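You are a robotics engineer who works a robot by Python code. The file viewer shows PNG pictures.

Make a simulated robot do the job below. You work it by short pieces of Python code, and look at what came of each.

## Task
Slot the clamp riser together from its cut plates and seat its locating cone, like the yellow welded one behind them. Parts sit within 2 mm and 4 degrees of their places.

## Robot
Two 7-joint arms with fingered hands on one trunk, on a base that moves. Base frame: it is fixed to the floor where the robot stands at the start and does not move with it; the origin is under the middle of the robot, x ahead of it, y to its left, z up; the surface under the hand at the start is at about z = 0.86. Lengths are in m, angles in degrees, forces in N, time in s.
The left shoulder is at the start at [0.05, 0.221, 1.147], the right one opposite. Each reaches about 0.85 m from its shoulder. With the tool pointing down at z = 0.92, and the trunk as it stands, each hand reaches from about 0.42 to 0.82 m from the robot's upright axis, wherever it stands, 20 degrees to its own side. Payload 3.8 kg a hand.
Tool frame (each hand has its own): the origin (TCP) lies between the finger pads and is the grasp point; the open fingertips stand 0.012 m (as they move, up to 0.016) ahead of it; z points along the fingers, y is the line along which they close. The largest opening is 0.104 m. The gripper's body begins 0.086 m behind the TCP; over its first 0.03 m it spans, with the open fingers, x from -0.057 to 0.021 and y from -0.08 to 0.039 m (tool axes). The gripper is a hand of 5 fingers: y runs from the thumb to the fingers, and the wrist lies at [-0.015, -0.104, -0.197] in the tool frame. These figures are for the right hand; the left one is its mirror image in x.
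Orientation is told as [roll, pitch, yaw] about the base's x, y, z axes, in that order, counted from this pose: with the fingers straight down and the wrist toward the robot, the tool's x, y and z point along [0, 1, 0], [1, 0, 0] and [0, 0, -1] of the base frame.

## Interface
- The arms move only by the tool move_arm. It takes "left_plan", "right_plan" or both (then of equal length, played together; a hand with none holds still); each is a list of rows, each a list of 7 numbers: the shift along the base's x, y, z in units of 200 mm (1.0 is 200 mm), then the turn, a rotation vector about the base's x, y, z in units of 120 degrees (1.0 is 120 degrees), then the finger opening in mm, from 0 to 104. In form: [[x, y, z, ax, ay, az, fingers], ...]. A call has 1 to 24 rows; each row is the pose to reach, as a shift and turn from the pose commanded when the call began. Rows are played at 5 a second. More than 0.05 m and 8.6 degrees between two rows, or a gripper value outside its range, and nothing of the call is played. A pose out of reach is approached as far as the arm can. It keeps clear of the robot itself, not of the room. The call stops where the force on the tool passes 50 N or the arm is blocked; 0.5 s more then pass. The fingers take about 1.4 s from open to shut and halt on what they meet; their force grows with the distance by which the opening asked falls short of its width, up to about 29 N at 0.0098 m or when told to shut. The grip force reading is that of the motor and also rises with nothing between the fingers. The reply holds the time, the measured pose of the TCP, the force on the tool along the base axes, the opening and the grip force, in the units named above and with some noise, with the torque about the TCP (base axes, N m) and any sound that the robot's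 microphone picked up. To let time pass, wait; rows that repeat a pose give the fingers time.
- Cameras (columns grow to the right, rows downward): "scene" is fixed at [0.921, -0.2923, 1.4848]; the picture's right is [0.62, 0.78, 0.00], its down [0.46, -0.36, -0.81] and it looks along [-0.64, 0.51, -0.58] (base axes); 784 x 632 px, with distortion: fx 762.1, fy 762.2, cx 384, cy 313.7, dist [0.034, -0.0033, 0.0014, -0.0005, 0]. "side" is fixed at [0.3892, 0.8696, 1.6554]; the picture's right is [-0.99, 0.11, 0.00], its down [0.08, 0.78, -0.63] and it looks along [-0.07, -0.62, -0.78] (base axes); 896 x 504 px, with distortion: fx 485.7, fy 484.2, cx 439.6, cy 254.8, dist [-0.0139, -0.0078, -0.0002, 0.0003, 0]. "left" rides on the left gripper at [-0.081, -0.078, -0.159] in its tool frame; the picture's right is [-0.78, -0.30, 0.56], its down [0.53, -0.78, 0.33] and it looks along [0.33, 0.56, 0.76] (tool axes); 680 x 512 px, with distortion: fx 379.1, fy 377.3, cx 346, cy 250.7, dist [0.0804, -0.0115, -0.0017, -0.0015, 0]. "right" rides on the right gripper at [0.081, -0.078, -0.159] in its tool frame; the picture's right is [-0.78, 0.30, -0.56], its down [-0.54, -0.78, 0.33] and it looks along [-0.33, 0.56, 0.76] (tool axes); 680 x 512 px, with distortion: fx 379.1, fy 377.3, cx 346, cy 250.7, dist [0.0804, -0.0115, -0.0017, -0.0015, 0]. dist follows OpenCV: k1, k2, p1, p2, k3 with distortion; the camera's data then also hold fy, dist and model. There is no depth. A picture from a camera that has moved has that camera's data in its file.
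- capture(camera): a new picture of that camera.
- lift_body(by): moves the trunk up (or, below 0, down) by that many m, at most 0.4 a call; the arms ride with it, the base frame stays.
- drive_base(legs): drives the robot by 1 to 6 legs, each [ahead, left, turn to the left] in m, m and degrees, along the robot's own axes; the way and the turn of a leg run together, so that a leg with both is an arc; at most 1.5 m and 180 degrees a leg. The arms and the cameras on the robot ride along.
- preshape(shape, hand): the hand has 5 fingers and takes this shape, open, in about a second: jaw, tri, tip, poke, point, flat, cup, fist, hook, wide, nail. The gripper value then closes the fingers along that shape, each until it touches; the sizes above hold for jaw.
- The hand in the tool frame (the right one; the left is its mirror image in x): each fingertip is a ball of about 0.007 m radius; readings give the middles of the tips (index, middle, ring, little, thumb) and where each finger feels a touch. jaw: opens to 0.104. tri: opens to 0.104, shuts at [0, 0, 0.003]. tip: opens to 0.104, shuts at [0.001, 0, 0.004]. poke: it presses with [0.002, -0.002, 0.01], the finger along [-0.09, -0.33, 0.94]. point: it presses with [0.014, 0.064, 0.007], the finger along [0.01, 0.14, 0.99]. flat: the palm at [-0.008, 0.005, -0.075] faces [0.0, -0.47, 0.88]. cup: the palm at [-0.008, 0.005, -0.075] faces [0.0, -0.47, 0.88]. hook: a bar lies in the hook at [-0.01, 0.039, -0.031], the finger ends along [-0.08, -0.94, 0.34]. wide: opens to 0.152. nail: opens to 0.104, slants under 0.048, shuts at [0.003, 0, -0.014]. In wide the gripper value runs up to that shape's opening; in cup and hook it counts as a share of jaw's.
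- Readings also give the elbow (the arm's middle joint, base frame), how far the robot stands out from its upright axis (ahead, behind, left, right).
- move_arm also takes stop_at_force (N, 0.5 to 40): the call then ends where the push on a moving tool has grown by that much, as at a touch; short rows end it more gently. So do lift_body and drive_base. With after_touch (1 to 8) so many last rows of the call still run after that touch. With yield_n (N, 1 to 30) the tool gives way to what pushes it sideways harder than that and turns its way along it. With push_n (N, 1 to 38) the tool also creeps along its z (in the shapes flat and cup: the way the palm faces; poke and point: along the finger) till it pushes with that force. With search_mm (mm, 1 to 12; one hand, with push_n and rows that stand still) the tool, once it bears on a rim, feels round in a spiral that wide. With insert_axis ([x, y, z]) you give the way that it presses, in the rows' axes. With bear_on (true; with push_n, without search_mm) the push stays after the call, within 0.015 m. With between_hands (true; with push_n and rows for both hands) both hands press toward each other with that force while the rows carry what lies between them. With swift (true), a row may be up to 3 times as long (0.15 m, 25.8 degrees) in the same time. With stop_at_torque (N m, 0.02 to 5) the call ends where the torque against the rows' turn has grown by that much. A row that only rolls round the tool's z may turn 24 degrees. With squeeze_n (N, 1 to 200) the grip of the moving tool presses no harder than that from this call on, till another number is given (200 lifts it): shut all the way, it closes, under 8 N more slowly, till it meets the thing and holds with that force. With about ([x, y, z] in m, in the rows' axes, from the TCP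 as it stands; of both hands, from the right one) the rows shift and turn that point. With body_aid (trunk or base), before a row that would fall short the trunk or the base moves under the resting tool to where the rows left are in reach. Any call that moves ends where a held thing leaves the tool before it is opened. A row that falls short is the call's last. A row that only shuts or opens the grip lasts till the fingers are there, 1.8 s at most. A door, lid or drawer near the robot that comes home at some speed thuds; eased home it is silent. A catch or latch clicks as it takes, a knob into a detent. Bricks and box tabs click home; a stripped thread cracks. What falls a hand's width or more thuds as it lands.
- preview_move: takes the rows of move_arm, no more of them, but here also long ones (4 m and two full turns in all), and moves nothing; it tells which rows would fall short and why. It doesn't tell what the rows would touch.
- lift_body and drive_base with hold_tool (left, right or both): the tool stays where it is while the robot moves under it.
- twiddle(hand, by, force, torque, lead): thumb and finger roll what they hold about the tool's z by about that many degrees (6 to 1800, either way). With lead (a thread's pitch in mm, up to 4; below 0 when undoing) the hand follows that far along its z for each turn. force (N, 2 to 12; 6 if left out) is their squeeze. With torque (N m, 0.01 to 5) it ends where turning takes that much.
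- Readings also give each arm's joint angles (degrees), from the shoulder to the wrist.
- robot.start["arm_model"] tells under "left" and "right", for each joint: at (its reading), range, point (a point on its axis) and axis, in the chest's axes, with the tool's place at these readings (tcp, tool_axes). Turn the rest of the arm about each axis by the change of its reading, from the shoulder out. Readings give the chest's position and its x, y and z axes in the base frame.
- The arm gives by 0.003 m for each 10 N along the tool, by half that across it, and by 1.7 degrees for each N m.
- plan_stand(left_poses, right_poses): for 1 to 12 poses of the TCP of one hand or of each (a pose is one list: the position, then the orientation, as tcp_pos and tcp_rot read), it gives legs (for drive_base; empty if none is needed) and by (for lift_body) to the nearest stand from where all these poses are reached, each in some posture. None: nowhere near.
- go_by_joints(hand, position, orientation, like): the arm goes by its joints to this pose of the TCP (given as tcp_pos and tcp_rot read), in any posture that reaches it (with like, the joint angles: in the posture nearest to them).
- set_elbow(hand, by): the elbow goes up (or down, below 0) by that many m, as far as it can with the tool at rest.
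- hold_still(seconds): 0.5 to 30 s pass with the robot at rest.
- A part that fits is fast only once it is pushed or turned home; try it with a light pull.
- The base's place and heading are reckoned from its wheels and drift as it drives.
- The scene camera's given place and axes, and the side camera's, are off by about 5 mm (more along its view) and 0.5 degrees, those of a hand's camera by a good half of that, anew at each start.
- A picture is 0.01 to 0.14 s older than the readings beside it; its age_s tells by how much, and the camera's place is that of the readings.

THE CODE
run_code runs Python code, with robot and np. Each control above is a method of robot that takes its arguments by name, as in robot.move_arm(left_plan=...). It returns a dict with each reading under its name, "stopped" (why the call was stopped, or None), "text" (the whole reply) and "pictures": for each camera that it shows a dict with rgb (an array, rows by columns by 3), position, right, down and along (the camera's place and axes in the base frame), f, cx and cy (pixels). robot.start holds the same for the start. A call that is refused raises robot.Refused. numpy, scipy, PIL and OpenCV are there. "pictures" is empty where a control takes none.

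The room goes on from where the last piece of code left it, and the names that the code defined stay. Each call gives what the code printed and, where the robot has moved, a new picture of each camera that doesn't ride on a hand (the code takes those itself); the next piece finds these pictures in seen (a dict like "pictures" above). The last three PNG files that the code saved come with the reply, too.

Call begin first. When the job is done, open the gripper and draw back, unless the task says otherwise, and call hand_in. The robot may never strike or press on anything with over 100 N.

Request:
begin()

```text
The code runs in /workdir/runs/start0.
t: 0.0
left_tcp_pos: [0.3435, 0.5037, 1.0892]
left_tcp_rot: [0.1, -0.1, -0.1]
left_ft_force: [0.4, 0.4, -0.3]
left_ft_torque: [0.01, 0.0, -0.01]
left_finger_gap: 0.1038
left_gripper_force: 0.1
left_shape: jaw
left_fingertips: [[-0.006, 0.0582, 0.0034], [0.0107, 0.0583, 0.0033], [0.0282, 0.0599, 0.0], [0.043, 0.0566, -0.0185], [0.0003, -0.0597, 0.0017]]
left_joint angles: [5.8, 57.9, 57.3, 115.9, 72.6, -111.6, -2.0]
left_elbow: [0.0638, 0.4813, 1.0117]
right_tcp_pos: [0.4281, 0.0428, 1.149]
right_tcp_rot: [0.0, -0.1, 0.0]
right_ft_force: [-0.8, 0.9, 0.6]
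right_ft_torque: [0.02, 0.01, 0.02]
right_finger_gap: 0.1037
right_gripper_force: 0.0
right_shape: jaw
right_fingertips: [[0.0061, 0.0579, 0.0034], [-0.0116, 0.0592, 0.004], [-0.0279, 0.0595, 0.0001], [-0.0432, 0.0572, -0.0196], [0.0003, -0.0592, 0.0026]]
right_joint angles: [112.0, 16.6, -68.8, 106.2, -108.3, 108.9, -97.6]
right_elbow: [0.3269, -0.2824, 1.2267]
trunk travel left (down, up): [-0.225, 0.231]
robot x, y, heading: [0.0041, 0.0001, -0.3]
stands out: [0.505, 0.316, 0.568, 0.339]
chest position: [0.0111, 0.0015, 1.1521]
chest axes: [[0.99, 0.0, -0.141], [0.0, 1.0, -0.0001], [0.141, 0.0001, 0.99]]
at 0 s; pictures: scene, side
```

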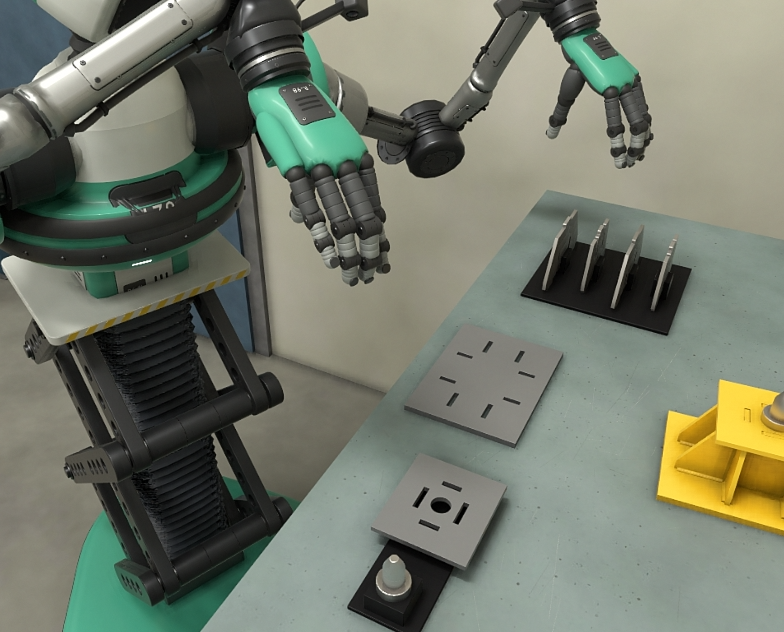

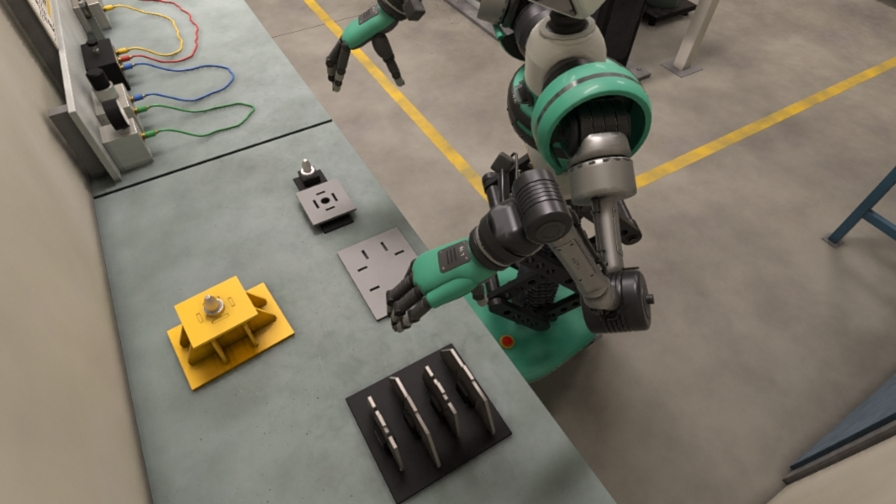

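```python
from PIL import Image
import cv2, pickle
print(robot.start.keys())
print(robot.start['arm_model'])
for k,v in robot.start['pictures'].items():
    print(k,{a:b for a,b in v.items() if a!='rgb'})
def save(p,name,crop=None,s=1):
    im=Image.fromarray(p['rgb'])
    if crop: im=im.crop(crop)
    if s!=1: im=im.resize((int(im.width*s),int(im.height*s)),Image.BICUBIC)
    im.save(name)
r=robot.capture(camera='left'); L=r['pictures']['left']; save(L,'l.png')
r=robot.capture(camera='right'); R=r['pictures']['right']; save(R,'r.png')
print({a:b for a,b in R.items() if a!='rgb'})
save(robot.start['pictures']['scene'],'s.png',(330,170,784,632),2.5)
```

```text
dict_keys(['stopped', 'text', 't', 'left_tcp_pos', 'left_tcp_rot', 'left_ft_force', 'left_ft_torque', 'left_finger_gap', 'left_gripper_force', 'left_shape', 'left_fingertips', 'left_joint angles', 'left_elbow', 'right_tcp_pos', 'right_tcp_rot', 'right_ft_force', 'right_ft_torque', 'right_finger_gap', 'right_gripper_force', 'right_shape', 'right_fingertips', 'right_joint angles', 'right_elbow', 'trunk travel left (down, up)', 'robot x, y, heading', 'stands out', 'chest position', 'chest axes', 'pictures', 'arm_model'])
{'left': {'at': [5.81, 57.89, 57.26, 115.89, 72.59, -111.56, -2.02], 'range': [[-66.0, 170.0], [-23.0, 147.0], [-147.0, 147.0], [2.0, 144.0], [-164.0, 164.0], [-115.0, 115.0], [-172.0, 172.0]], 'point': [[0.0397, 0.1519, 0.0003], [0.0397, 0.2209, 0.0003], [0.0445, 0.2952, -0.0461], [0.0693, 0.4815, -0.1315], [0.1182, 0.5132, -0.0394], [0.2064, 0.5204, 0.1653], [0.2454, 0.5204, 0.1265]], 'axis': [[0.0, -1.0, -0.0001], [0.9948, 0.0, 0.1015], [-0.0539, -0.8471, 0.5286], [0.8833, -0.2874, -0.3704], [-0.3954, -0.0322, -0.9179], [0.024, -0.9994, 0.0248], [-0.7086, 0.0005, 0.7056]], 'slides': [False, False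, False, False, False, False, False], 'tcp': [0.3376, 0.5054, -0.0152], 'tool_axes': [[0.0009, 1.0, 0.0002], [0.99, -0.001, 0.1412], [0.1412, 0.0001, -0.99]]}, 'right': {'at': [112.03, 16.63, -68.8, 106.22, -108.26, 108.9, -97.64], 'range': [[-66.0, 170.0], [-23.0, 147.0], [-147.0, 147.0], [2.0, 144.0], [-164.0, 164.0], [-115.0, 115.0], [-172.0, 172.0]], 'point': [[0.0397, -0.1522, 0.0002], [0.0397, -0.2213, 0.0002], [0.1175, -0.2463, 0.0317], [0.3024, -0.2784, 0.1181], [0.3138, -0.1808, 0.1652], [0.2823, 0.0284, 0.2361], [0.3213, 0.0284, 0.1973]], 'axis': [[0.0, -1.0, -0.0001], [0.3752, 0.0001, -0.9269], [0.8882, -0.2863, 0.3595], [-0.4458, -0.3466, 0.8253], [-0.1409, 0.9377, 0.3177], [-0.6998, 0.1327, -0.7019], [0.7082, 0.0002, -0.706]], 'slides': [False, False, False, False, False, False, False], 'tcp': [0.4135, 0.0434, 0.0555], 'tool_axes': [[-0.0003, 1.0, -0.0001], [0.9901, 0.0003, 0.1407], [0.1407, 0.0, -0.9901]]}}
scene {'position': array([ 0.921 , -0.2923,  1.4848]), 'right': array([0.6208, 0.784 , 0.    ]), 'down': array([ 0.4557, -0.3609, -0.8137]), 'along': array([-0.6379,  0.5052, -0.5813]), 'f': 762.1, 'cx': 384.0, 'cy': 313.7, 'fy': 762.2, 'dist': array([ 0.034 , -0.0033,  0.0014, -0.0005,  0.    ]), 'model': 'radial', 'age_s': 0.044}
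right {'position': array([0.3498, 0.1245, 1.3088]), 'right': array([ 0.297 , -0.7754,  0.5574]), 'down': array([-0.7767, -0.5358, -0.3313]), 'along': array([ 0.5554, -0.3346, -0.7613]), 'f': 379.1, 'cx': 346.0, 'cy': 250.7, 'fy': 377.3, 'dist': array([ 0.0804, -0.0115, -0.0017, -0.0015,  0.    ]), 'model': 'radial', 'age_s': 0.026}
left {'position': array([0.2634, 0.4249, 1.2506]), 'right': array([-0.2962, -0.7761, -0.5566]), 'down': array([-0.7765,  0.5351, -0.3328]), 'along': array([ 0.5562,  0.3336, -0.7611]), 'f': 379.1, 'cx': 346.0, 'cy': 250.7, 'fy': 377.3, 'dist': array([ 0.0804, -0.0115, -0.0017, -0.0015,  0.    ]), 'model': 'radial', 'age_s': 0.047}
side {'position': array([0.3892, 0.8696, 1.6554]), 'right': array([-0.9943,  0.1064,  0.    ]), 'down': array([ 0.083 ,  0.7757, -0.6256]), 'along': array([-0.0666, -0.6221, -0.7801]), 'f': 485.7, 'cx': 439.6, 'cy': 254.8, 'fy': 484.2, 'dist': array([-0.0139, -0.0078, -0.0002,  0.0003,  0.    ]), 'model': 'radial', 'age_s': 0.021}
{'position': array([0.3498, 0.1245, 1.3088]), 'right': array([ 0.297 , -0.7754,  0.5574]), 'down': array([-0.7767, -0.5358, -0.3313]), 'along': array([ 0.5554, -0.3346, -0.7613]), 'f': 379.1, 'cx': 346.0, 'cy': 250.7, 'fy': 377.3, 'dist': array([ 0.0804, -0.0115, -0.0017, -0.0015,  0.    ]), 'model': 'radial', 'age_s': 0.026}
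at 0 s; pictures: l.png, r.png, s.png
```

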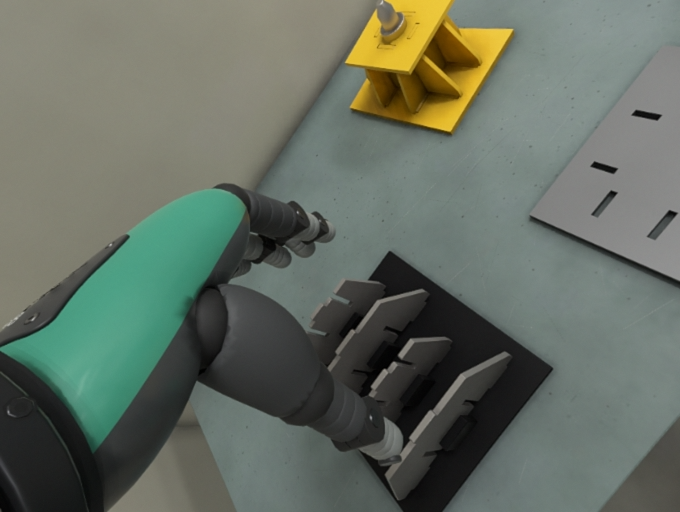

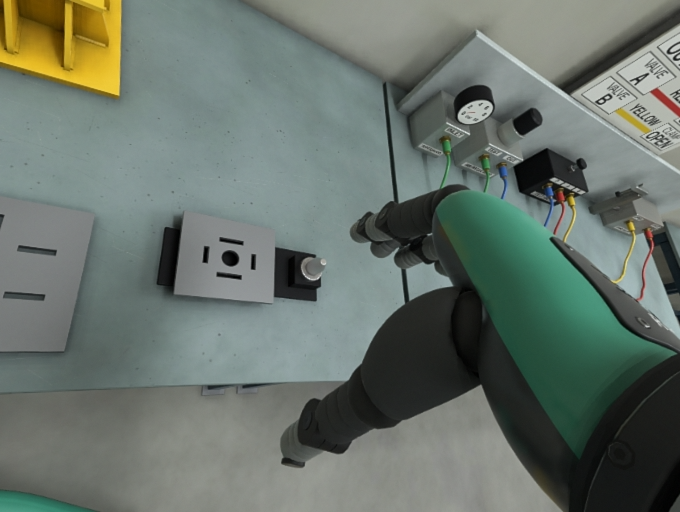

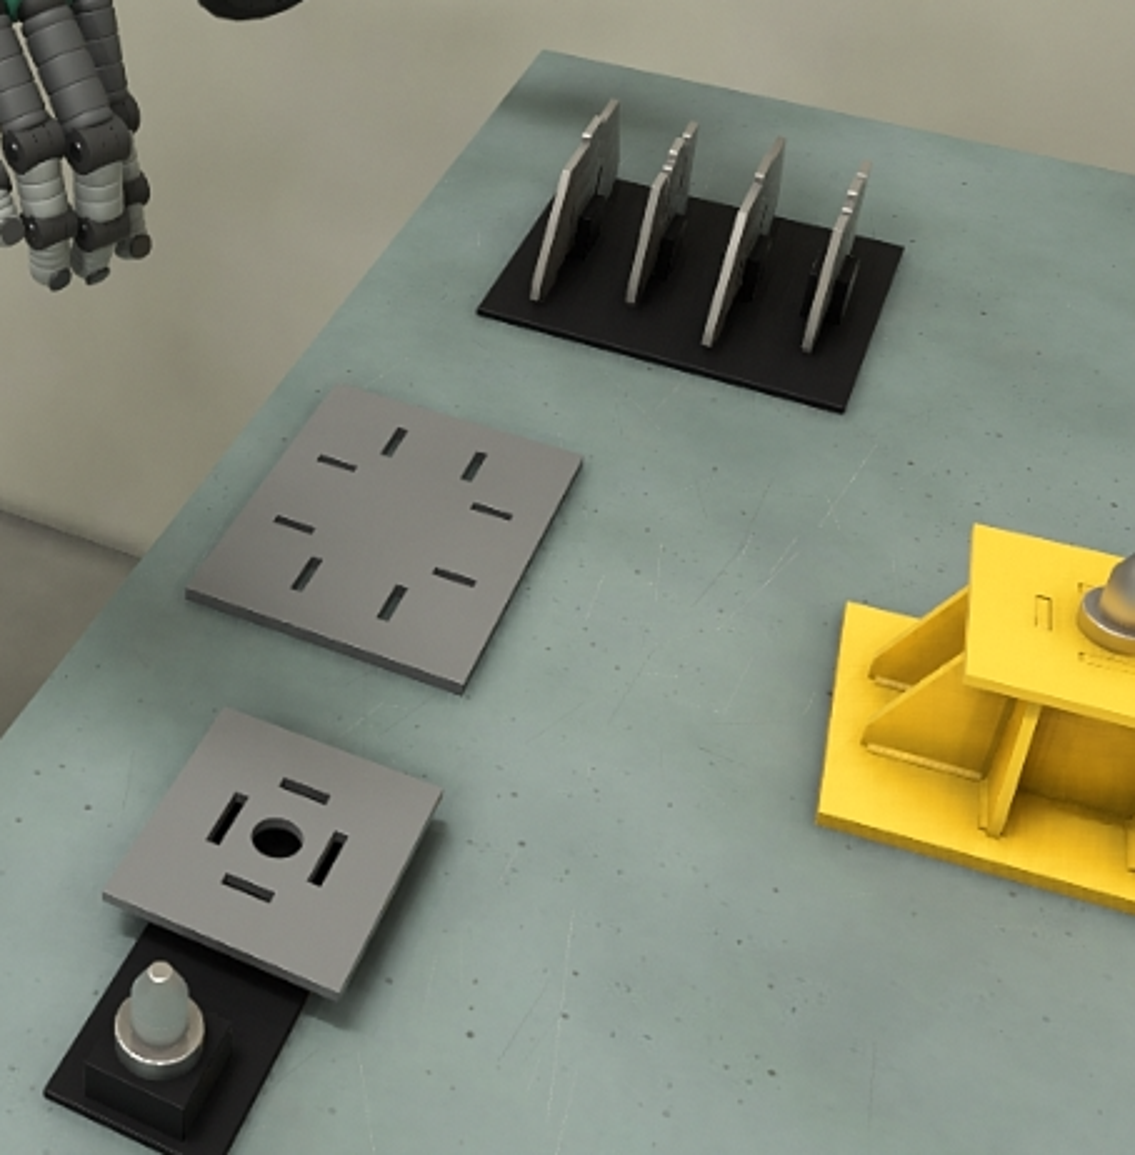

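```python
from scipy.spatial.transform import Rotation as Rot
from scipy.optimize import least_squares
np.set_printoptions(precision=4,suppress=True,linewidth=150)
def KD(p): return np.array([[p['f'],0,p['cx']],[0,p['fy'],p['cy']],[0,0,1]]),np.array(p['dist'],float)
def RM(p):
    M=np.array([p['right'],p['down'],p['along']],float)
    u,s,vt=np.linalg.svd(M); return u@vt
def ray(p,uv):
    K,D=KD(p); n=cv2.undistortPointsIter(np.array(uv,float).reshape(-1,1,2),K,D,None,None,(cv2.TERM_CRITERIA_COUNT|cv2.TERM_CRITERIA_EPS,50,1e-9)).reshape(-1,2)
    d=np.c_[n,np.ones(len(n))]@RM(p); return d/np.linalg.norm(d,axis=1)[:,None]
def onz(p,uv,z):
    d=ray(p,uv); t=(z-p['position'][2])/d[:,2]; return p['position']+d*t[:,None]
def proj(p,X):
    K,D=KD(p); X=(np.array(X,float).reshape(-1,3)-p['position'])@RM(p).T
    return cv2.projectPoints(X,np.zeros(3),np.zeros(3),K,D)[0].reshape(-1,2)
def tri(obs):
    A=np.zeros((3,3));b=np.zeros(3)
    for p,uv in obs:
        d=ray(p,uv)[0]; M=np.eye(3)-np.outer(d,d); A+=M;b+=M@p['position']
    X=np.linalg.solve(A,b); return X,[np.round(proj(p,X)[0]-uv,1) for p,uv in obs]
from PIL import ImageDraw
def zoom(p,name,box,s=4,pts=None,lines=None,gamma=1.0,grid=True):
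    a=p['rgb']
    if gamma!=1: a=(255*(a/255.)**gamma).astype(np.uint8)
    x0,y0,x1,y1=box
    im=Image.fromarray(a).crop(box).resize((int((x1-x0)*s),int((y1-y0)*s)),Image.BICUBIC)
    d=ImageDraw.Draw(im)
    f=lambda u,v:((u-x0+.5)*s,(v-y0+.5)*s)
    if grid:
        st=10 if s>=5 else 20 if s>=2.5 else 50
        for u in range((x0//st+1)*st,x1,st):
            X=f(u,0)[0]; d.line([X,0,X,6],fill=(255,255,0)); d.text((X-8,7),str(u),fill=(255,255,0))
        for v in range((y0//st+1)*st,y1,st):
            Y=f(0,v)[1]; d.line([0,Y,6,Y],fill=(255,255,0)); d.text((8,Y-5),str(v),fill=(255,255,0))
    if lines is not None:
        for l in lines:
            d.line([f(*q) for q in l],fill=(255,0,0),width=1)
    if pts is not None:
        for q in pts:
            X,Y=f(*q); d.ellipse([X-2,Y-2,X+2,Y+2],outline=(0,255,255))
    if name: im.save(name)
    return im
S0=robot.start['pictures']['scene']; D0=robot.start['pictures']['side']; L0=L;R0=R
zoom(L0,'a.png',(290,240,570,512),4,gamma=.7)
zoom(D0,'b.png',(330,330,530,504),5,gamma=.7)
zoom(L0,'c.png',(330,0,530,150),5)
print(onz(S0,[(405,407),(515,444),(563,353),(463,323)],.868))
print(onz(D0,[(338,252),(397,227),(376,320)],.868))
print(onz(R0,[(65,351),(95,213)],.868))
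print(onz(L0,[(530,215),(663,47)],.868))
print(onz(S0,[(521,295),(668,334),(692,268)],.863))
print(onz(S0,[(658,493),(669,412)],.868))
```

```text
[[0.409  0.145  0.868 ]
 [0.5323 0.2029 0.868 ]
 [0.4568 0.3713 0.868 ]
 [0.3284 0.3149 0.868 ]]
[[0.5323 0.2117 0.868 ]
 [0.406  0.1544 0.868 ]
 [0.4574 0.3855 0.868 ]]
[[0.4016 0.1524 0.868 ]
 [0.5284 0.2109 0.868 ]]
[[0.4503 0.3917 0.868 ]
 [0.5291 0.2208 0.868 ]]
[[0.3255 0.4331 0.863 ]
 [0.513  0.5192 0.863 ]
 [0.4359 0.6909 0.863 ]]
[[0.6734 0.2683 0.868 ]
 [0.6074 0.3831 0.868 ]]
at 0 s; pictures: a.png, b.png, c.png
```

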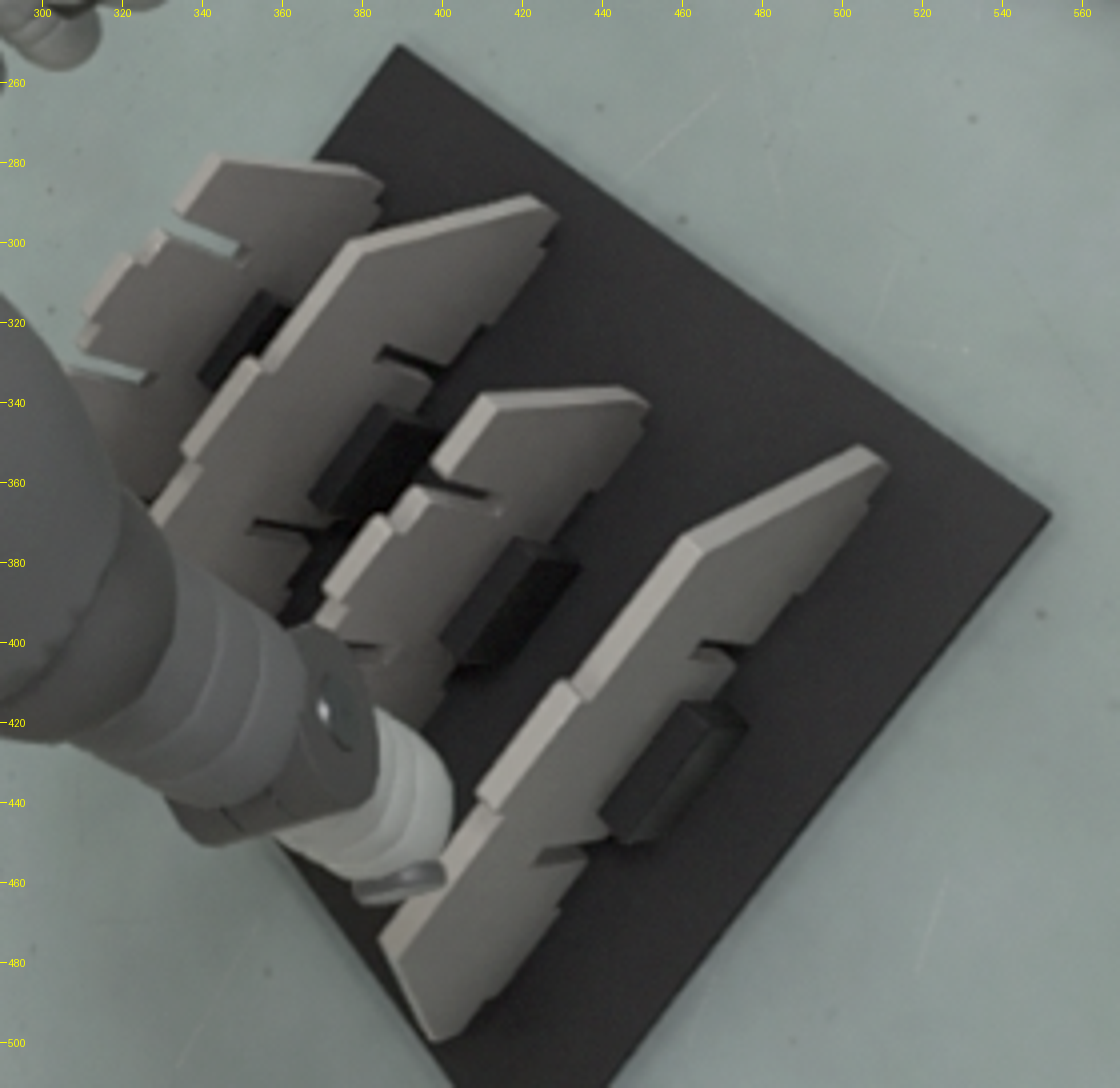

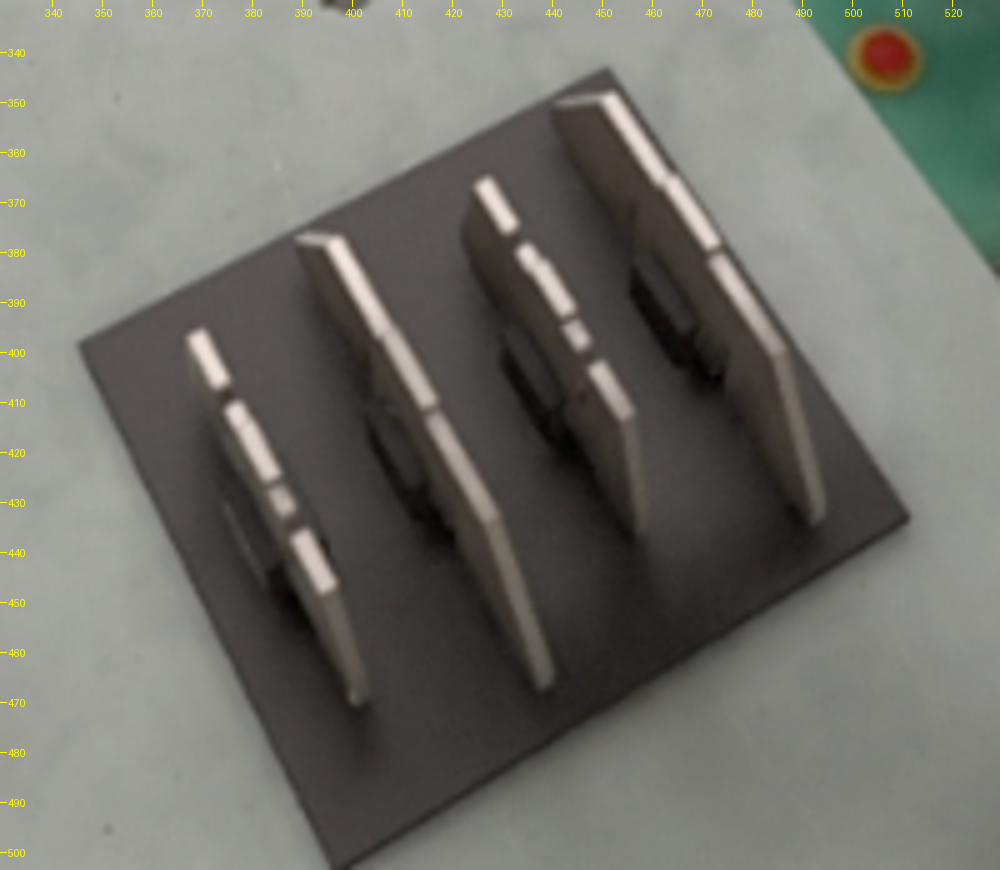

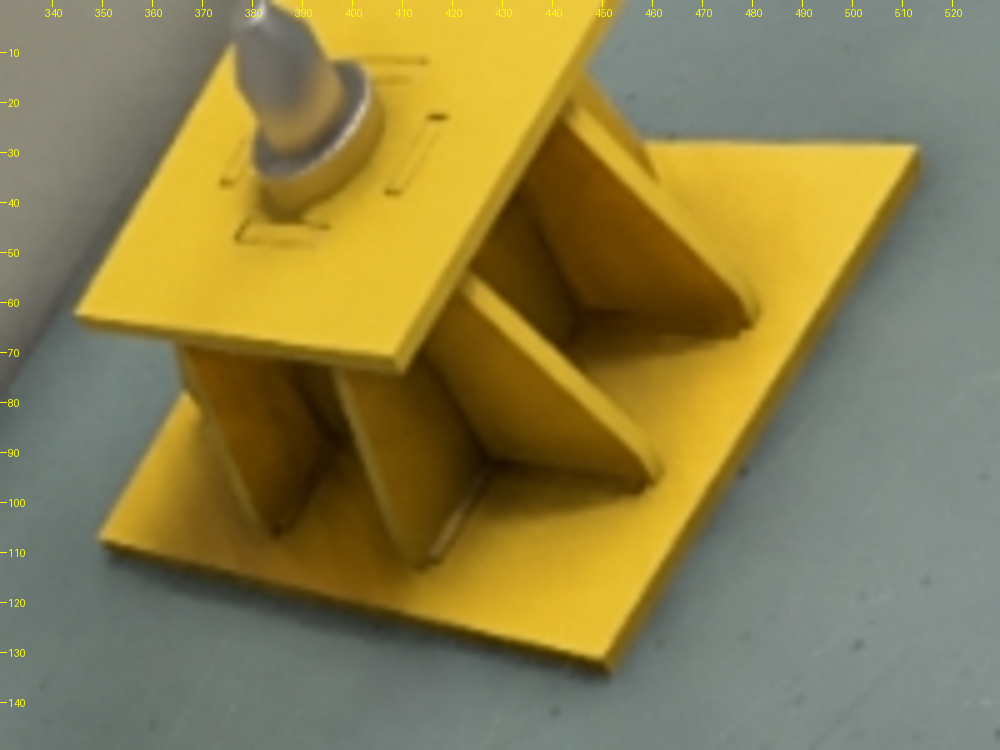

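```python
import time
RZ=np.array([[0,1,0],[1,0,0],[0,0,-1.]]).T
def rpy2R(r): return Rot.from_euler('xyz',r,degrees=True).as_matrix()@RZ
def R2rpy(R): return Rot.from_matrix(R@RZ.T).as_euler('xyz',degrees=True)
ST={'last':robot.start}
GAP={'left':104.,'right':104.}
def upd(r):
    if 'left_tcp_pos' in r: ST['last']=r
    return r
def pose(h,r=None):
    r=r or ST['last']; return np.array(r[h+'_tcp_pos']),rpy2R(r[h+'_tcp_rot'])
def brief(h,r=None):
    r=r or ST['last']
    print(h,'t',r['t'],'pos',r[h+'_tcp_pos'],'rot',r[h+'_tcp_rot'],'F',r[h+'_ft_force'],'T',r[h+'_ft_torque'],'gap',r[h+'_finger_gap'],'gf',r[h+'_gripper_force'],'stop',r['stopped'])
def mkrows(dp,rv,g,step=.03,astep=7.,n=None,g0=None):
    if n is None: n=max(1,int(np.ceil(max(np.linalg.norm(dp)/step,np.degrees(np.linalg.norm(rv))/astep))))
    return [list(dp*(i/n)/.2)+list(np.degrees(rv)*(i/n)/120)+[float(g)] for i in range(1,n+1)]
def rel(h,dp=(0,0,0),rvdeg=(0,0,0),g=None,step=.03,astep=7.,hold=0,**kw):
    if g is not None: GAP[h]=g
    dp=np.array(dp,float); rv=np.radians(np.array(rvdeg,float))
    n=max(1,int(np.ceil(max(np.linalg.norm(dp)/step,np.degrees(np.linalg.norm(rv))/astep))))
    k=int(np.ceil(n/(24-hold)))
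    for j in range(k):
        rows=mkrows(dp/k,rv/k,GAP[h],n=int(np.ceil(n/k)))
        if j==k-1: rows+= [rows[-1]]*hold
        r=upd(robot.move_arm(**{h+'_plan':rows},**kw))
        if r['stopped']: print('STOPPED',r['stopped']); break
    return r
def goto(h,p,R,**kw):
    if np.shape(R)==(3,): R=rpy2R(R)
    p0,R0_=pose(h)
    return rel(h,np.array(p)-p0,Rot.from_matrix(R@R0_.T).as_rotvec(degrees=True),**kw)
def prev(h,poses):
    p0,R0_=pose(h); rows=[]
    for p,R in poses:
        if np.shape(R)==(3,): R=rpy2R(R)
        rows.append(list((np.array(p)-p0)/.2)+list(Rot.from_matrix(R@R0_.T).as_rotvec(degrees=True)/120)+[GAP[h]])
    r=robot.preview_move(**{h+'_plan':rows}); print(r['text']); return r
PICS=[]
def cap(c):
    r=robot.capture(camera=c); upd(r); p=r['pictures'][c]
    if c in('left','right') and c+'_tcp_pos' in r: p['tcp']=pose(c,r)
    p['cam']=c; p['id']=len(PICS); PICS.append(p); return p
r=robot.capture(camera='left'); print(r.keys()); print(r['text'])
for i in range(5):
    r=robot.capture(camera='left'); print(r.get('left_tcp_pos'),r.get('left_tcp_rot'),r['pictures']['left']['position'],r['pictures']['left']['along'])
prev('left',[([.43,.30,1.08],[0,0,0])])
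prev('left',[([.43,.27,.95],[0,0,-65])])
prev('left',[([.43,.27,.95],[0,0,24.5])])
prev('left',[([.38,.56,.95],[0,0,24.5])])
prev('right',[([.48,.04,.92],[0,0,24.5])])
prev('right',[([.43,.27,.95],[0,0,24.5])])
```

```text
dict_keys(['stopped', 'text', 'taken', 'pictures'])
taken
None None [0.2634 0.4249 1.2506] [ 0.5562  0.3336 -0.7611]
None None [0.2634 0.4249 1.2506] [ 0.5562  0.3336 -0.7611]
None None [0.2634 0.4249 1.2506] [ 0.5562  0.3336 -0.7611]
None None [0.2634 0.4249 1.2506] [ 0.5562  0.3336 -0.7611]
None None [0.2634 0.4249 1.2506] [ 0.5562  0.3336 -0.7611]
every row is in reach
left fingertips at the last pose, as now bent (base frame): [[0.488, 0.296, 1.077], [0.489, 0.313, 1.076], [0.49, 0.33, 1.08], [0.487, 0.345, 1.099], [0.371, 0.302, 1.078]]
every row is in reach
left fingertips at the last pose, as now bent (base frame): [[0.449, 0.217, 0.947], [0.465, 0.223, 0.946], [0.48, 0.229, 0.95], [0.493, 0.238, 0.969], [0.405, 0.325, 0.948]]
every row is in reach
left fingertips at the last pose, as now bent (base frame): [[0.485, 0.29, 0.947], [0.479, 0.306, 0.946], [0.473, 0.322, 0.95], [0.464, 0.335, 0.969], [0.376, 0.247, 0.948]]
every row is in reach
left fingertips at the last pose, as now bent (base frame): [[0.435, 0.58, 0.947], [0.429, 0.596, 0.946], [0.423, 0.612, 0.95], [0.414, 0.625, 0.969], [0.326, 0.537, 0.948]]
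every row is in reach
right fingertips at the last pose, as now bent (base frame): [[0.53, 0.07, 0.917], [0.538, 0.055, 0.916], [0.545, 0.04, 0.92], [0.55, 0.025, 0.939], [0.426, 0.016, 0.918]]
every row is in reach
right fingertips at the last pose, as now bent (base frame): [[0.48, 0.3, 0.947], [0.488, 0.285, 0.946], [0.495, 0.27, 0.95], [0.5, 0.255, 0.969], [0.376, 0.246, 0.948]]
at 0 s; pictures: scene, side
```

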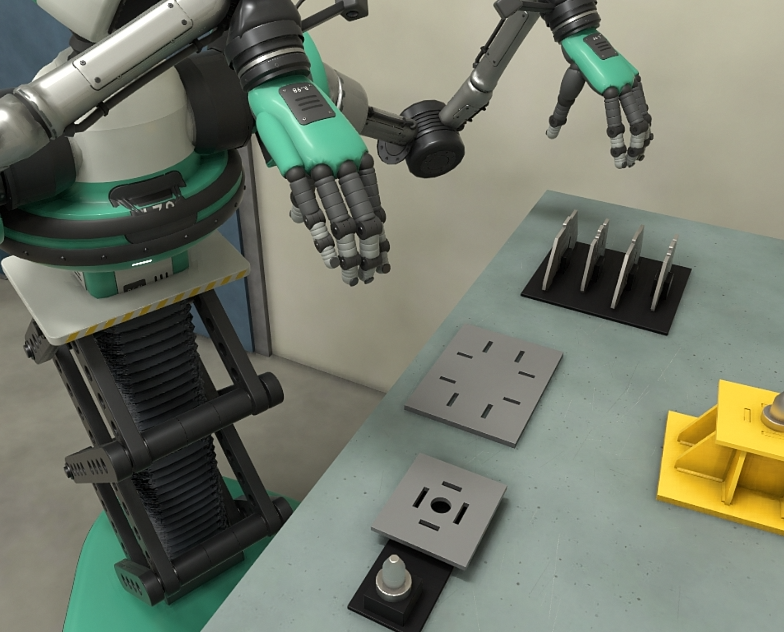

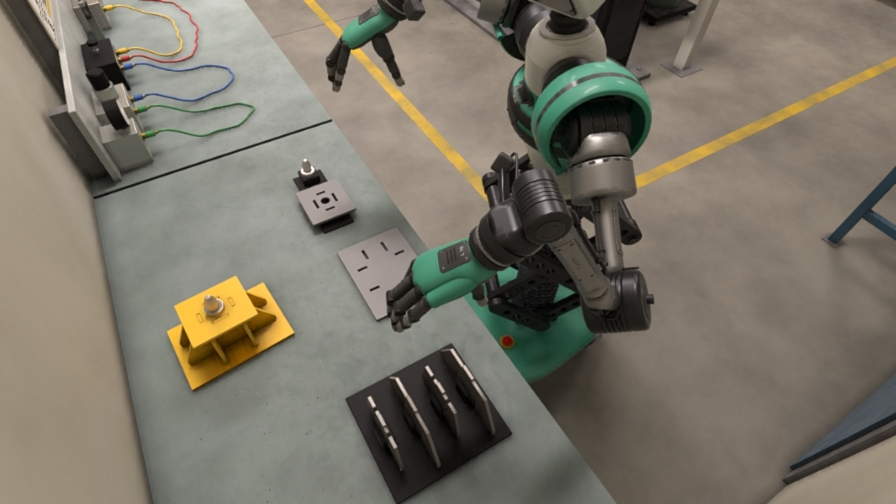

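```python
MOUNT={'left':[], 'right':[]}
def cap(c,settle=0):
    if c in('left','right'):
        rr=upd(robot.hold_still(seconds=0.5))
    r=robot.capture(camera=c); p=r['pictures'][c]
    if c in('left','right'):
        p['tcp']=pose(c); t,Rt=p['tcp']; p['tips']=np.array(rr[c+'_fingertips']); p['rd']=rr
        MOUNT[c].append((Rt.T@(p['position']-t),Rt.T@RM(p).T))
    p['cam']=c; p['id']=len(PICS); PICS.append(p); return p
r=goto('right',[.45,-.2,1.12],[0,0,10]); brief('right')
r=goto('left',[.43,.33,1.08],[0,0,0]); brief('left')
print(r['text'])
p=cap('left'); save(p,'a.png')
r=goto('left',[.44,.33,1.0],[0,0,0]); brief('left')
p=cap('left'); save(p,'b.png')
print(MOUNT)
```

```text
right t 2.4 pos [0.4493, -0.1994, 1.1197] rot [-0.1, -0.1, 9.8] F [-0.6, 0.0, 0.1] T [0.01, 0.0, 0.01] gap 0.1037 gf 0.1 stop None
left t 4.8 pos [0.4297, 0.3306, 1.0818] rot [0.1, -0.1, -0.1] F [0.5, 0.3, 0.3] T [0.0, 0.02, 0.02] gap 0.1038 gf 0.1 stop None
t: 4.8
left_tcp_pos: [0.4297, 0.3306, 1.0818]
left_tcp_rot: [0.1, -0.1, -0.1]
left_ft_force: [0.5, 0.3, 0.3]
left_ft_torque: [0.0, 0.02, 0.02]
left_finger_gap: 0.1038
left_gripper_force: 0.1
left_shape: jaw
left_fingertips: [[-0.006, 0.0582, 0.0034], [0.0107, 0.0583, 0.0033], [0.0282, 0.0599, 0.0], [0.043, 0.0566, -0.0185], [0.0003, -0.0597, 0.0017]]
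left_joint angles: [2.0, 87.0, 32.6, 127.4, 81.9, -83.0, 35.9]
left_elbow: [0.0749, 0.5123, 1.1452]
right_tcp_pos: [0.4497, -0.1992, 1.1196]
right_tcp_rot: [-0.1, 0.0, 10.2]
right_ft_force: [-0.2, -0.2, 0.3]
right_ft_torque: [0.0, 0.01, -0.03]
right_finger_gap: 0.1037
right_gripper_force: 0.0
right_shape: jaw
right_fingertips: [[0.0061, 0.0579, 0.0034], [-0.0116, 0.0592, 0.004], [-0.0279, 0.0595, 0.0001], [-0.0432, 0.0572, -0.0196], [0.0003, -0.0592, 0.0026]]
right_joint angles: [109.1, 67.8, -69.7, 124.1, -96.3, 87.3, -133.9]
right_elbow: [0.1829, -0.4823, 1.1838]
left joints allow a turn about the tool's z of: [190.0, -150.0]
trunk travel left (down, up): [-0.225, 0.231]
robot x, y, heading: [0.0041, 0.0001, -0.3]
stands out: [0.528, 0.316, 0.582, 0.552]
chest position: [0.0113, -0.0, 1.153]
chest axes: [[0.9901, 0.0, -0.1403], [0.0, 1.0, 0.0], [0.1403, 0.0, 0.9901]]
left t 6.3 pos [0.4373, 0.3307, 0.9978] rot [0.1, 0.0, -0.1] F [0.0, 0.1, 0.3] T [0.0, 0.0, 0.0] gap 0.1038 gf 0.1 stop None
{'left': [(array([-0.0793, -0.0775, -0.1596]), array([[-0.7782,  0.5327,  0.3326],
       [-0.2958, -0.778 ,  0.5542],
       [ 0.554 ,  0.3329,  0.7631]])), (array([-0.0819, -0.0804, -0.1603]), array([[-0.7772,  0.5341,  0.3327],
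       [-0.2964, -0.7771,  0.5553],
       [ 0.5551,  0.3329,  0.7622]]))], 'right': []}
at 7 s; pictures: scene, side, a.png, b.png
```

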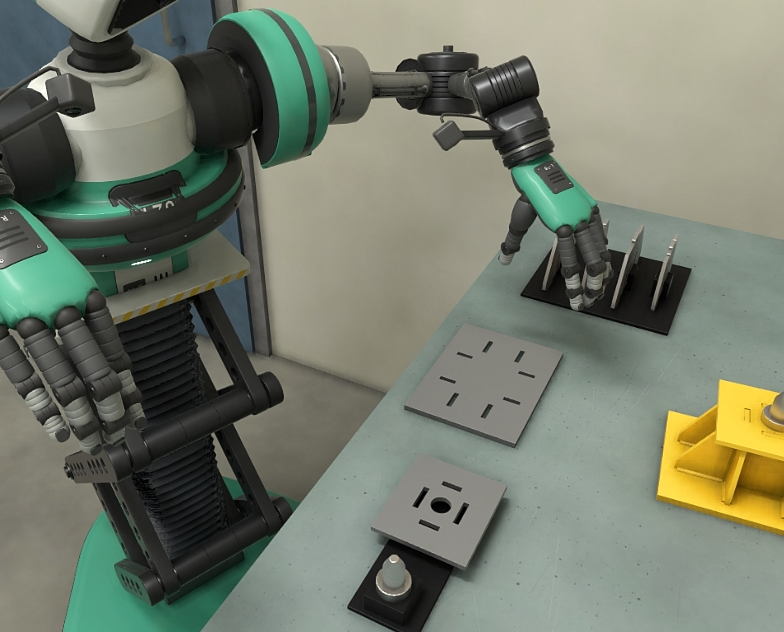

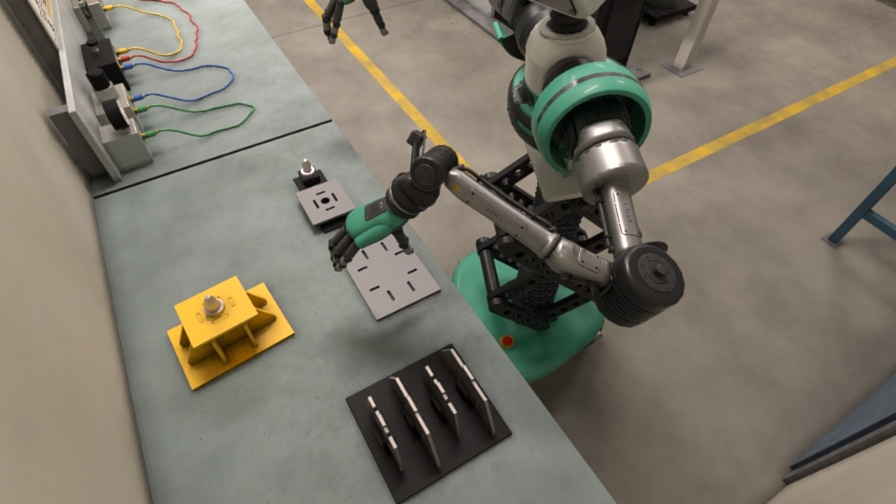

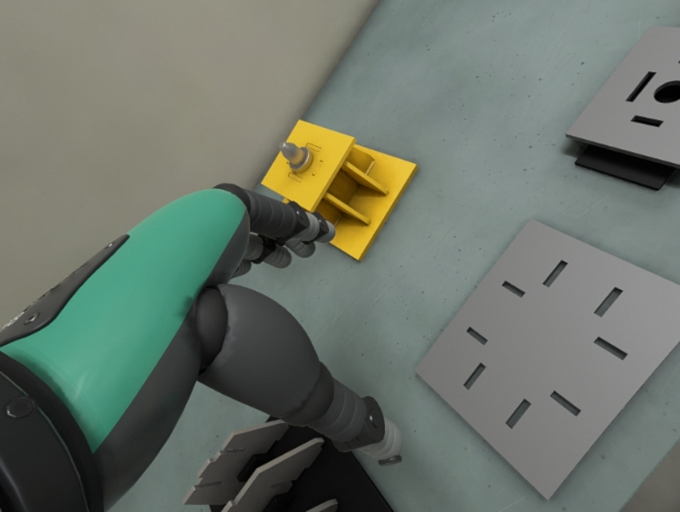

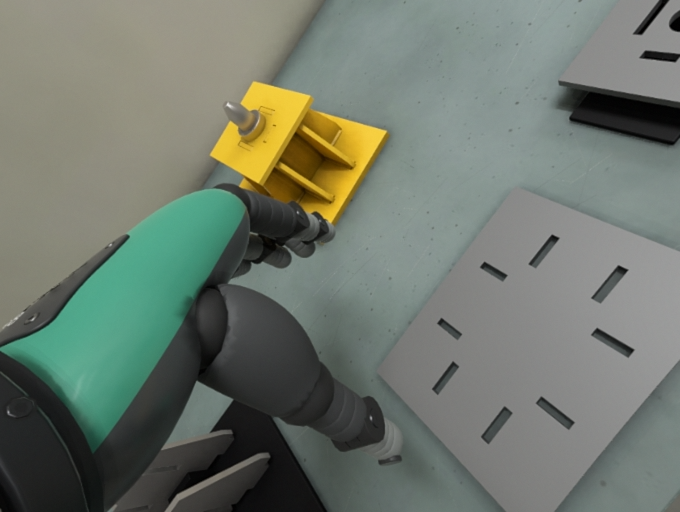

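```python
for i in range(8):
    p=cap('left'); print(p['tcp'][0],p['rd']['left_tcp_rot'],p['position'],p['along'],p['right'])
print(np.mean([m[0] for m in MOUNT['left']],0),np.std([m[0] for m in MOUNT['left']],0))
```

```text
[0.4393 0.3319 0.9994] [0.1, -0.1, -0.1] [0.3585 0.2498 1.1594] [ 0.5573  0.3331 -0.7606] [-0.2966 -0.7756 -0.5571]
[0.4393 0.3319 0.9994] [0.1, -0.1, -0.1] [0.3585 0.2498 1.1594] [ 0.5573  0.3332 -0.7606] [-0.2967 -0.7756 -0.5571]
[0.4393 0.3319 0.9994] [0.1, -0.1, -0.1] [0.3585 0.2498 1.1594] [ 0.5573  0.3332 -0.7606] [-0.2967 -0.7756 -0.5571]
[0.4393 0.3319 0.9994] [0.1, -0.1, -0.1] [0.3585 0.2498 1.1594] [ 0.5572  0.3331 -0.7606] [-0.2967 -0.7756 -0.557 ]
[0.4393 0.3319 0.9994] [0.1, -0.1, -0.1] [0.3585 0.2498 1.1593] [ 0.5572  0.3331 -0.7606] [-0.2967 -0.7756 -0.5571]
[0.4393 0.3319 0.9994] [0.1, -0.1, -0.1] [0.3585 0.2498 1.1593] [ 0.5572  0.3331 -0.7606] [-0.2967 -0.7756 -0.5571]
[0.4393 0.3319 0.9994] [0.1, -0.1, -0.1] [0.3585 0.2498 1.1593] [ 0.5572  0.3331 -0.7606] [-0.2967 -0.7756 -0.5571]
[0.4393 0.3319 0.9994] [0.1, -0.1, -0.1] [0.3585 0.2498 1.1594] [ 0.5572  0.3331 -0.7606] [-0.2967 -0.7757 -0.5571]
[-0.0817 -0.0801 -0.1602] [0.0008 0.0009 0.0002]
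at 11 s; pictures: scene, side
```

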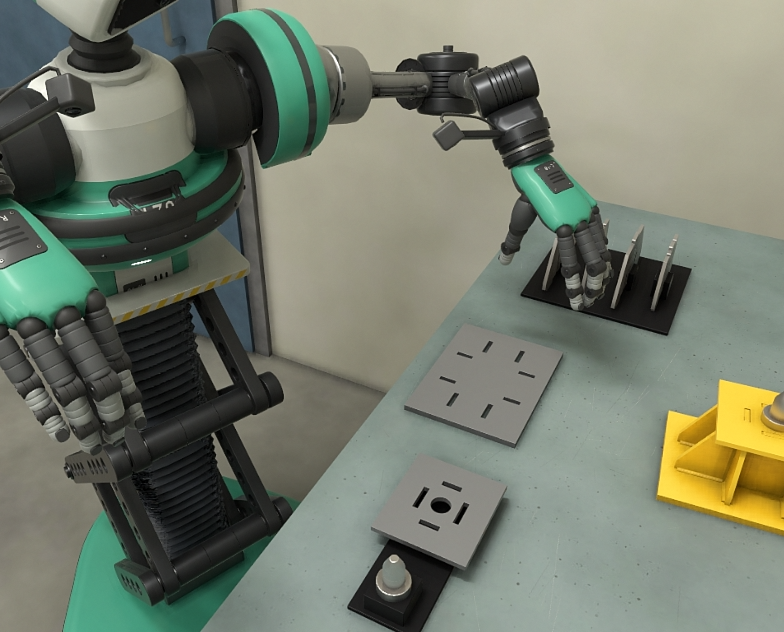

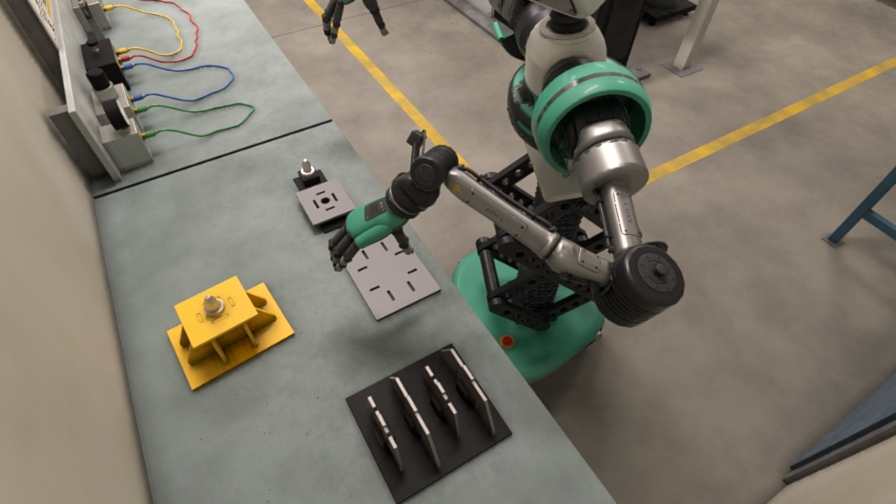

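```python
def orth(M):
    u,s,vt=np.linalg.svd(M); return u@vt
MT={'left':np.array([-.081,-.078,-.159]),'right':np.array([.081,-.078,-.159])}
MR={'left':orth(np.mean([m[1] for m in MOUNT['left']],0))}
Sx=np.diag([-1,1,1.]); MR['right']=Sx@MR['left']@Sx
print(MR)
del MOUNT['left'][2:]
def lookpose(h,target,rpy,dist,uv=None):
    R=rpy2R(rpy); uv=uv or ((450,230) if h=='left' else (240,230))
    d=np.array([(uv[0]-346)/379.1,(uv[1]-250.7)/377.3,1]); d/=np.linalg.norm(d)
    c=np.array(target)-dist*(R@MR[h]@d)
    return c-R@MT[h],R
BC=np.array([.428,.267,.868])
cand=[([0,0,24],.30),([0,0,-20],.32),([0,0,-65],.32),([0,0,-65],.40),([-15,15,-90],.32),([-20,15,-30],.33),([10,-10,0],.36),([-20,20,20],.30)]
ps=[lookpose('left',BC,a,d) for a,d in cand]
for p_,R_ in ps: print(p_)
prev('left',ps)
```

```text
{'left': array([[-0.7772,  0.534 ,  0.3328],
       [-0.2963, -0.7772,  0.5552],
       [ 0.5551,  0.3329,  0.7623]]), 'right': array([[-0.7772, -0.534 , -0.3328],
       [ 0.2963, -0.7772,  0.5552],
       [-0.5551,  0.3329,  0.7623]])}
[0.3406 0.2882 0.9679]
[0.3699 0.3448 0.9852]
[0.4419 0.3631 0.9852]
[0.4188 0.3962 1.0542]
[0.5097 0.3197 0.9851]
[0.4245 0.3755 0.9872]
[0.301  0.2896 1.0061]
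[0.3599 0.3335 0.963 ]
left hand would fall short: row 1, 2, 7, 8 (row 1: joint 4 at its end (1 is at the shoulder); short by 0.057 m and 12.0 degrees; another posture of the arm reaches the last pose; with body_aid the robot looks for a place from which the rows are in reach)
left fingertips at the last pose, as now bent (base frame): [[0.414, 0.345, 0.941], [0.407, 0.359, 0.934], [0.401, 0.376, 0.932], [0.395, 0.396, 0.945], [0.308, 0.313, 0.981]]
at 11 s; pictures: scene, side
```

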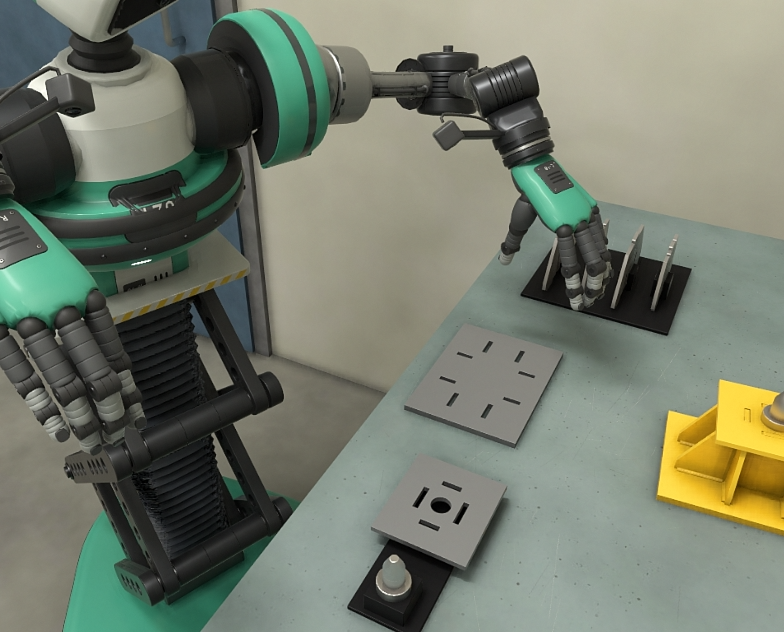

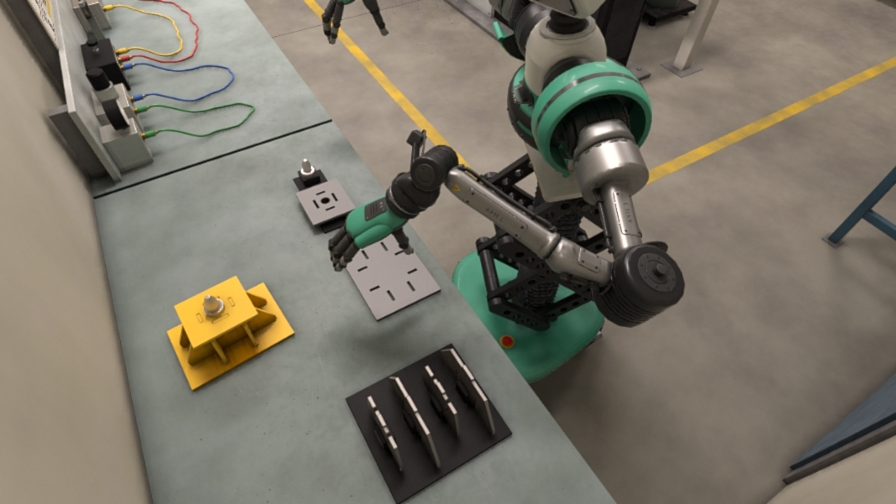

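```python
r=goto('left',[.46,.33,1.10],[0,0,0]); brief('left')
r=upd(robot.drive_base(legs=[[-0.03,0,0],[0,0,24.8],[-0.035,0,0]])); print(r['text'])
p=cap('left'); save(p,'a.png')
```

```text
left t 12.6 pos [0.4591, 0.3288, 1.1003] rot [-0.2, 0.3, 0.0] F [-0.1, 0.3, -0.2] T [-0.02, 0.03, 0.02] gap 0.1038 gf 0.1 stop None
t: 15.8
left_tcp_pos: [0.2203, 0.4756, 1.0982]
left_tcp_rot: [-0.3, 0.4, 24.5]
left_ft_force: [-0.3, -0.1, 0.4]
left_ft_torque: [-0.01, 0.01, -0.01]
left_finger_gap: 0.1038
left_gripper_force: 0.0
left_shape: jaw
left_fingertips: [[-0.006, 0.0582, 0.0034], [0.0107, 0.0583, 0.0033], [0.0282, 0.0599, 0.0], [0.043, 0.0566, -0.0185], [0.0003, -0.0597, 0.0017]]
left_joint angles: [-0.7, 99.3, 31.3, 120.1, 88.7, -74.1, 36.2]
left_elbow: [-0.1943, 0.4817, 1.2067]
right_tcp_pos: [0.4308, -0.0076, 1.1196]
right_tcp_rot: [-0.1, 0.0, 34.7]
right_ft_force: [0.8, 0.2, -0.1]
right_ft_torque: [-0.03, -0.01, -0.02]
right_finger_gap: 0.1038
right_gripper_force: 0.0
right_shape: jaw
right_fingertips: [[0.0061, 0.0579, 0.0034], [-0.0116, 0.0592, 0.004], [-0.0279, 0.0595, 0.0001], [-0.0432, 0.0572, -0.0196], [0.0003, -0.0592, 0.0026]]
right_joint angles: [108.8, 67.9, -69.9, 124.2, -96.5, 87.1, -133.8]
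right_elbow: [0.3027, -0.3761, 1.1862]
trunk travel left (down, up): [-0.227, 0.229]
robot x, y, heading: [-0.065, -0.0164, 24.3]
stands out: [0.537, 0.368, 0.578, 0.552]
chest position: [-0.0522, -0.0101, 1.1553]
chest axes: [[0.9008, 0.4111, -0.1395], [-0.4152, 0.9097, 0.0], [0.1269, 0.0579, 0.9902]]
at 16 s; pictures: scene, side, a.png
```

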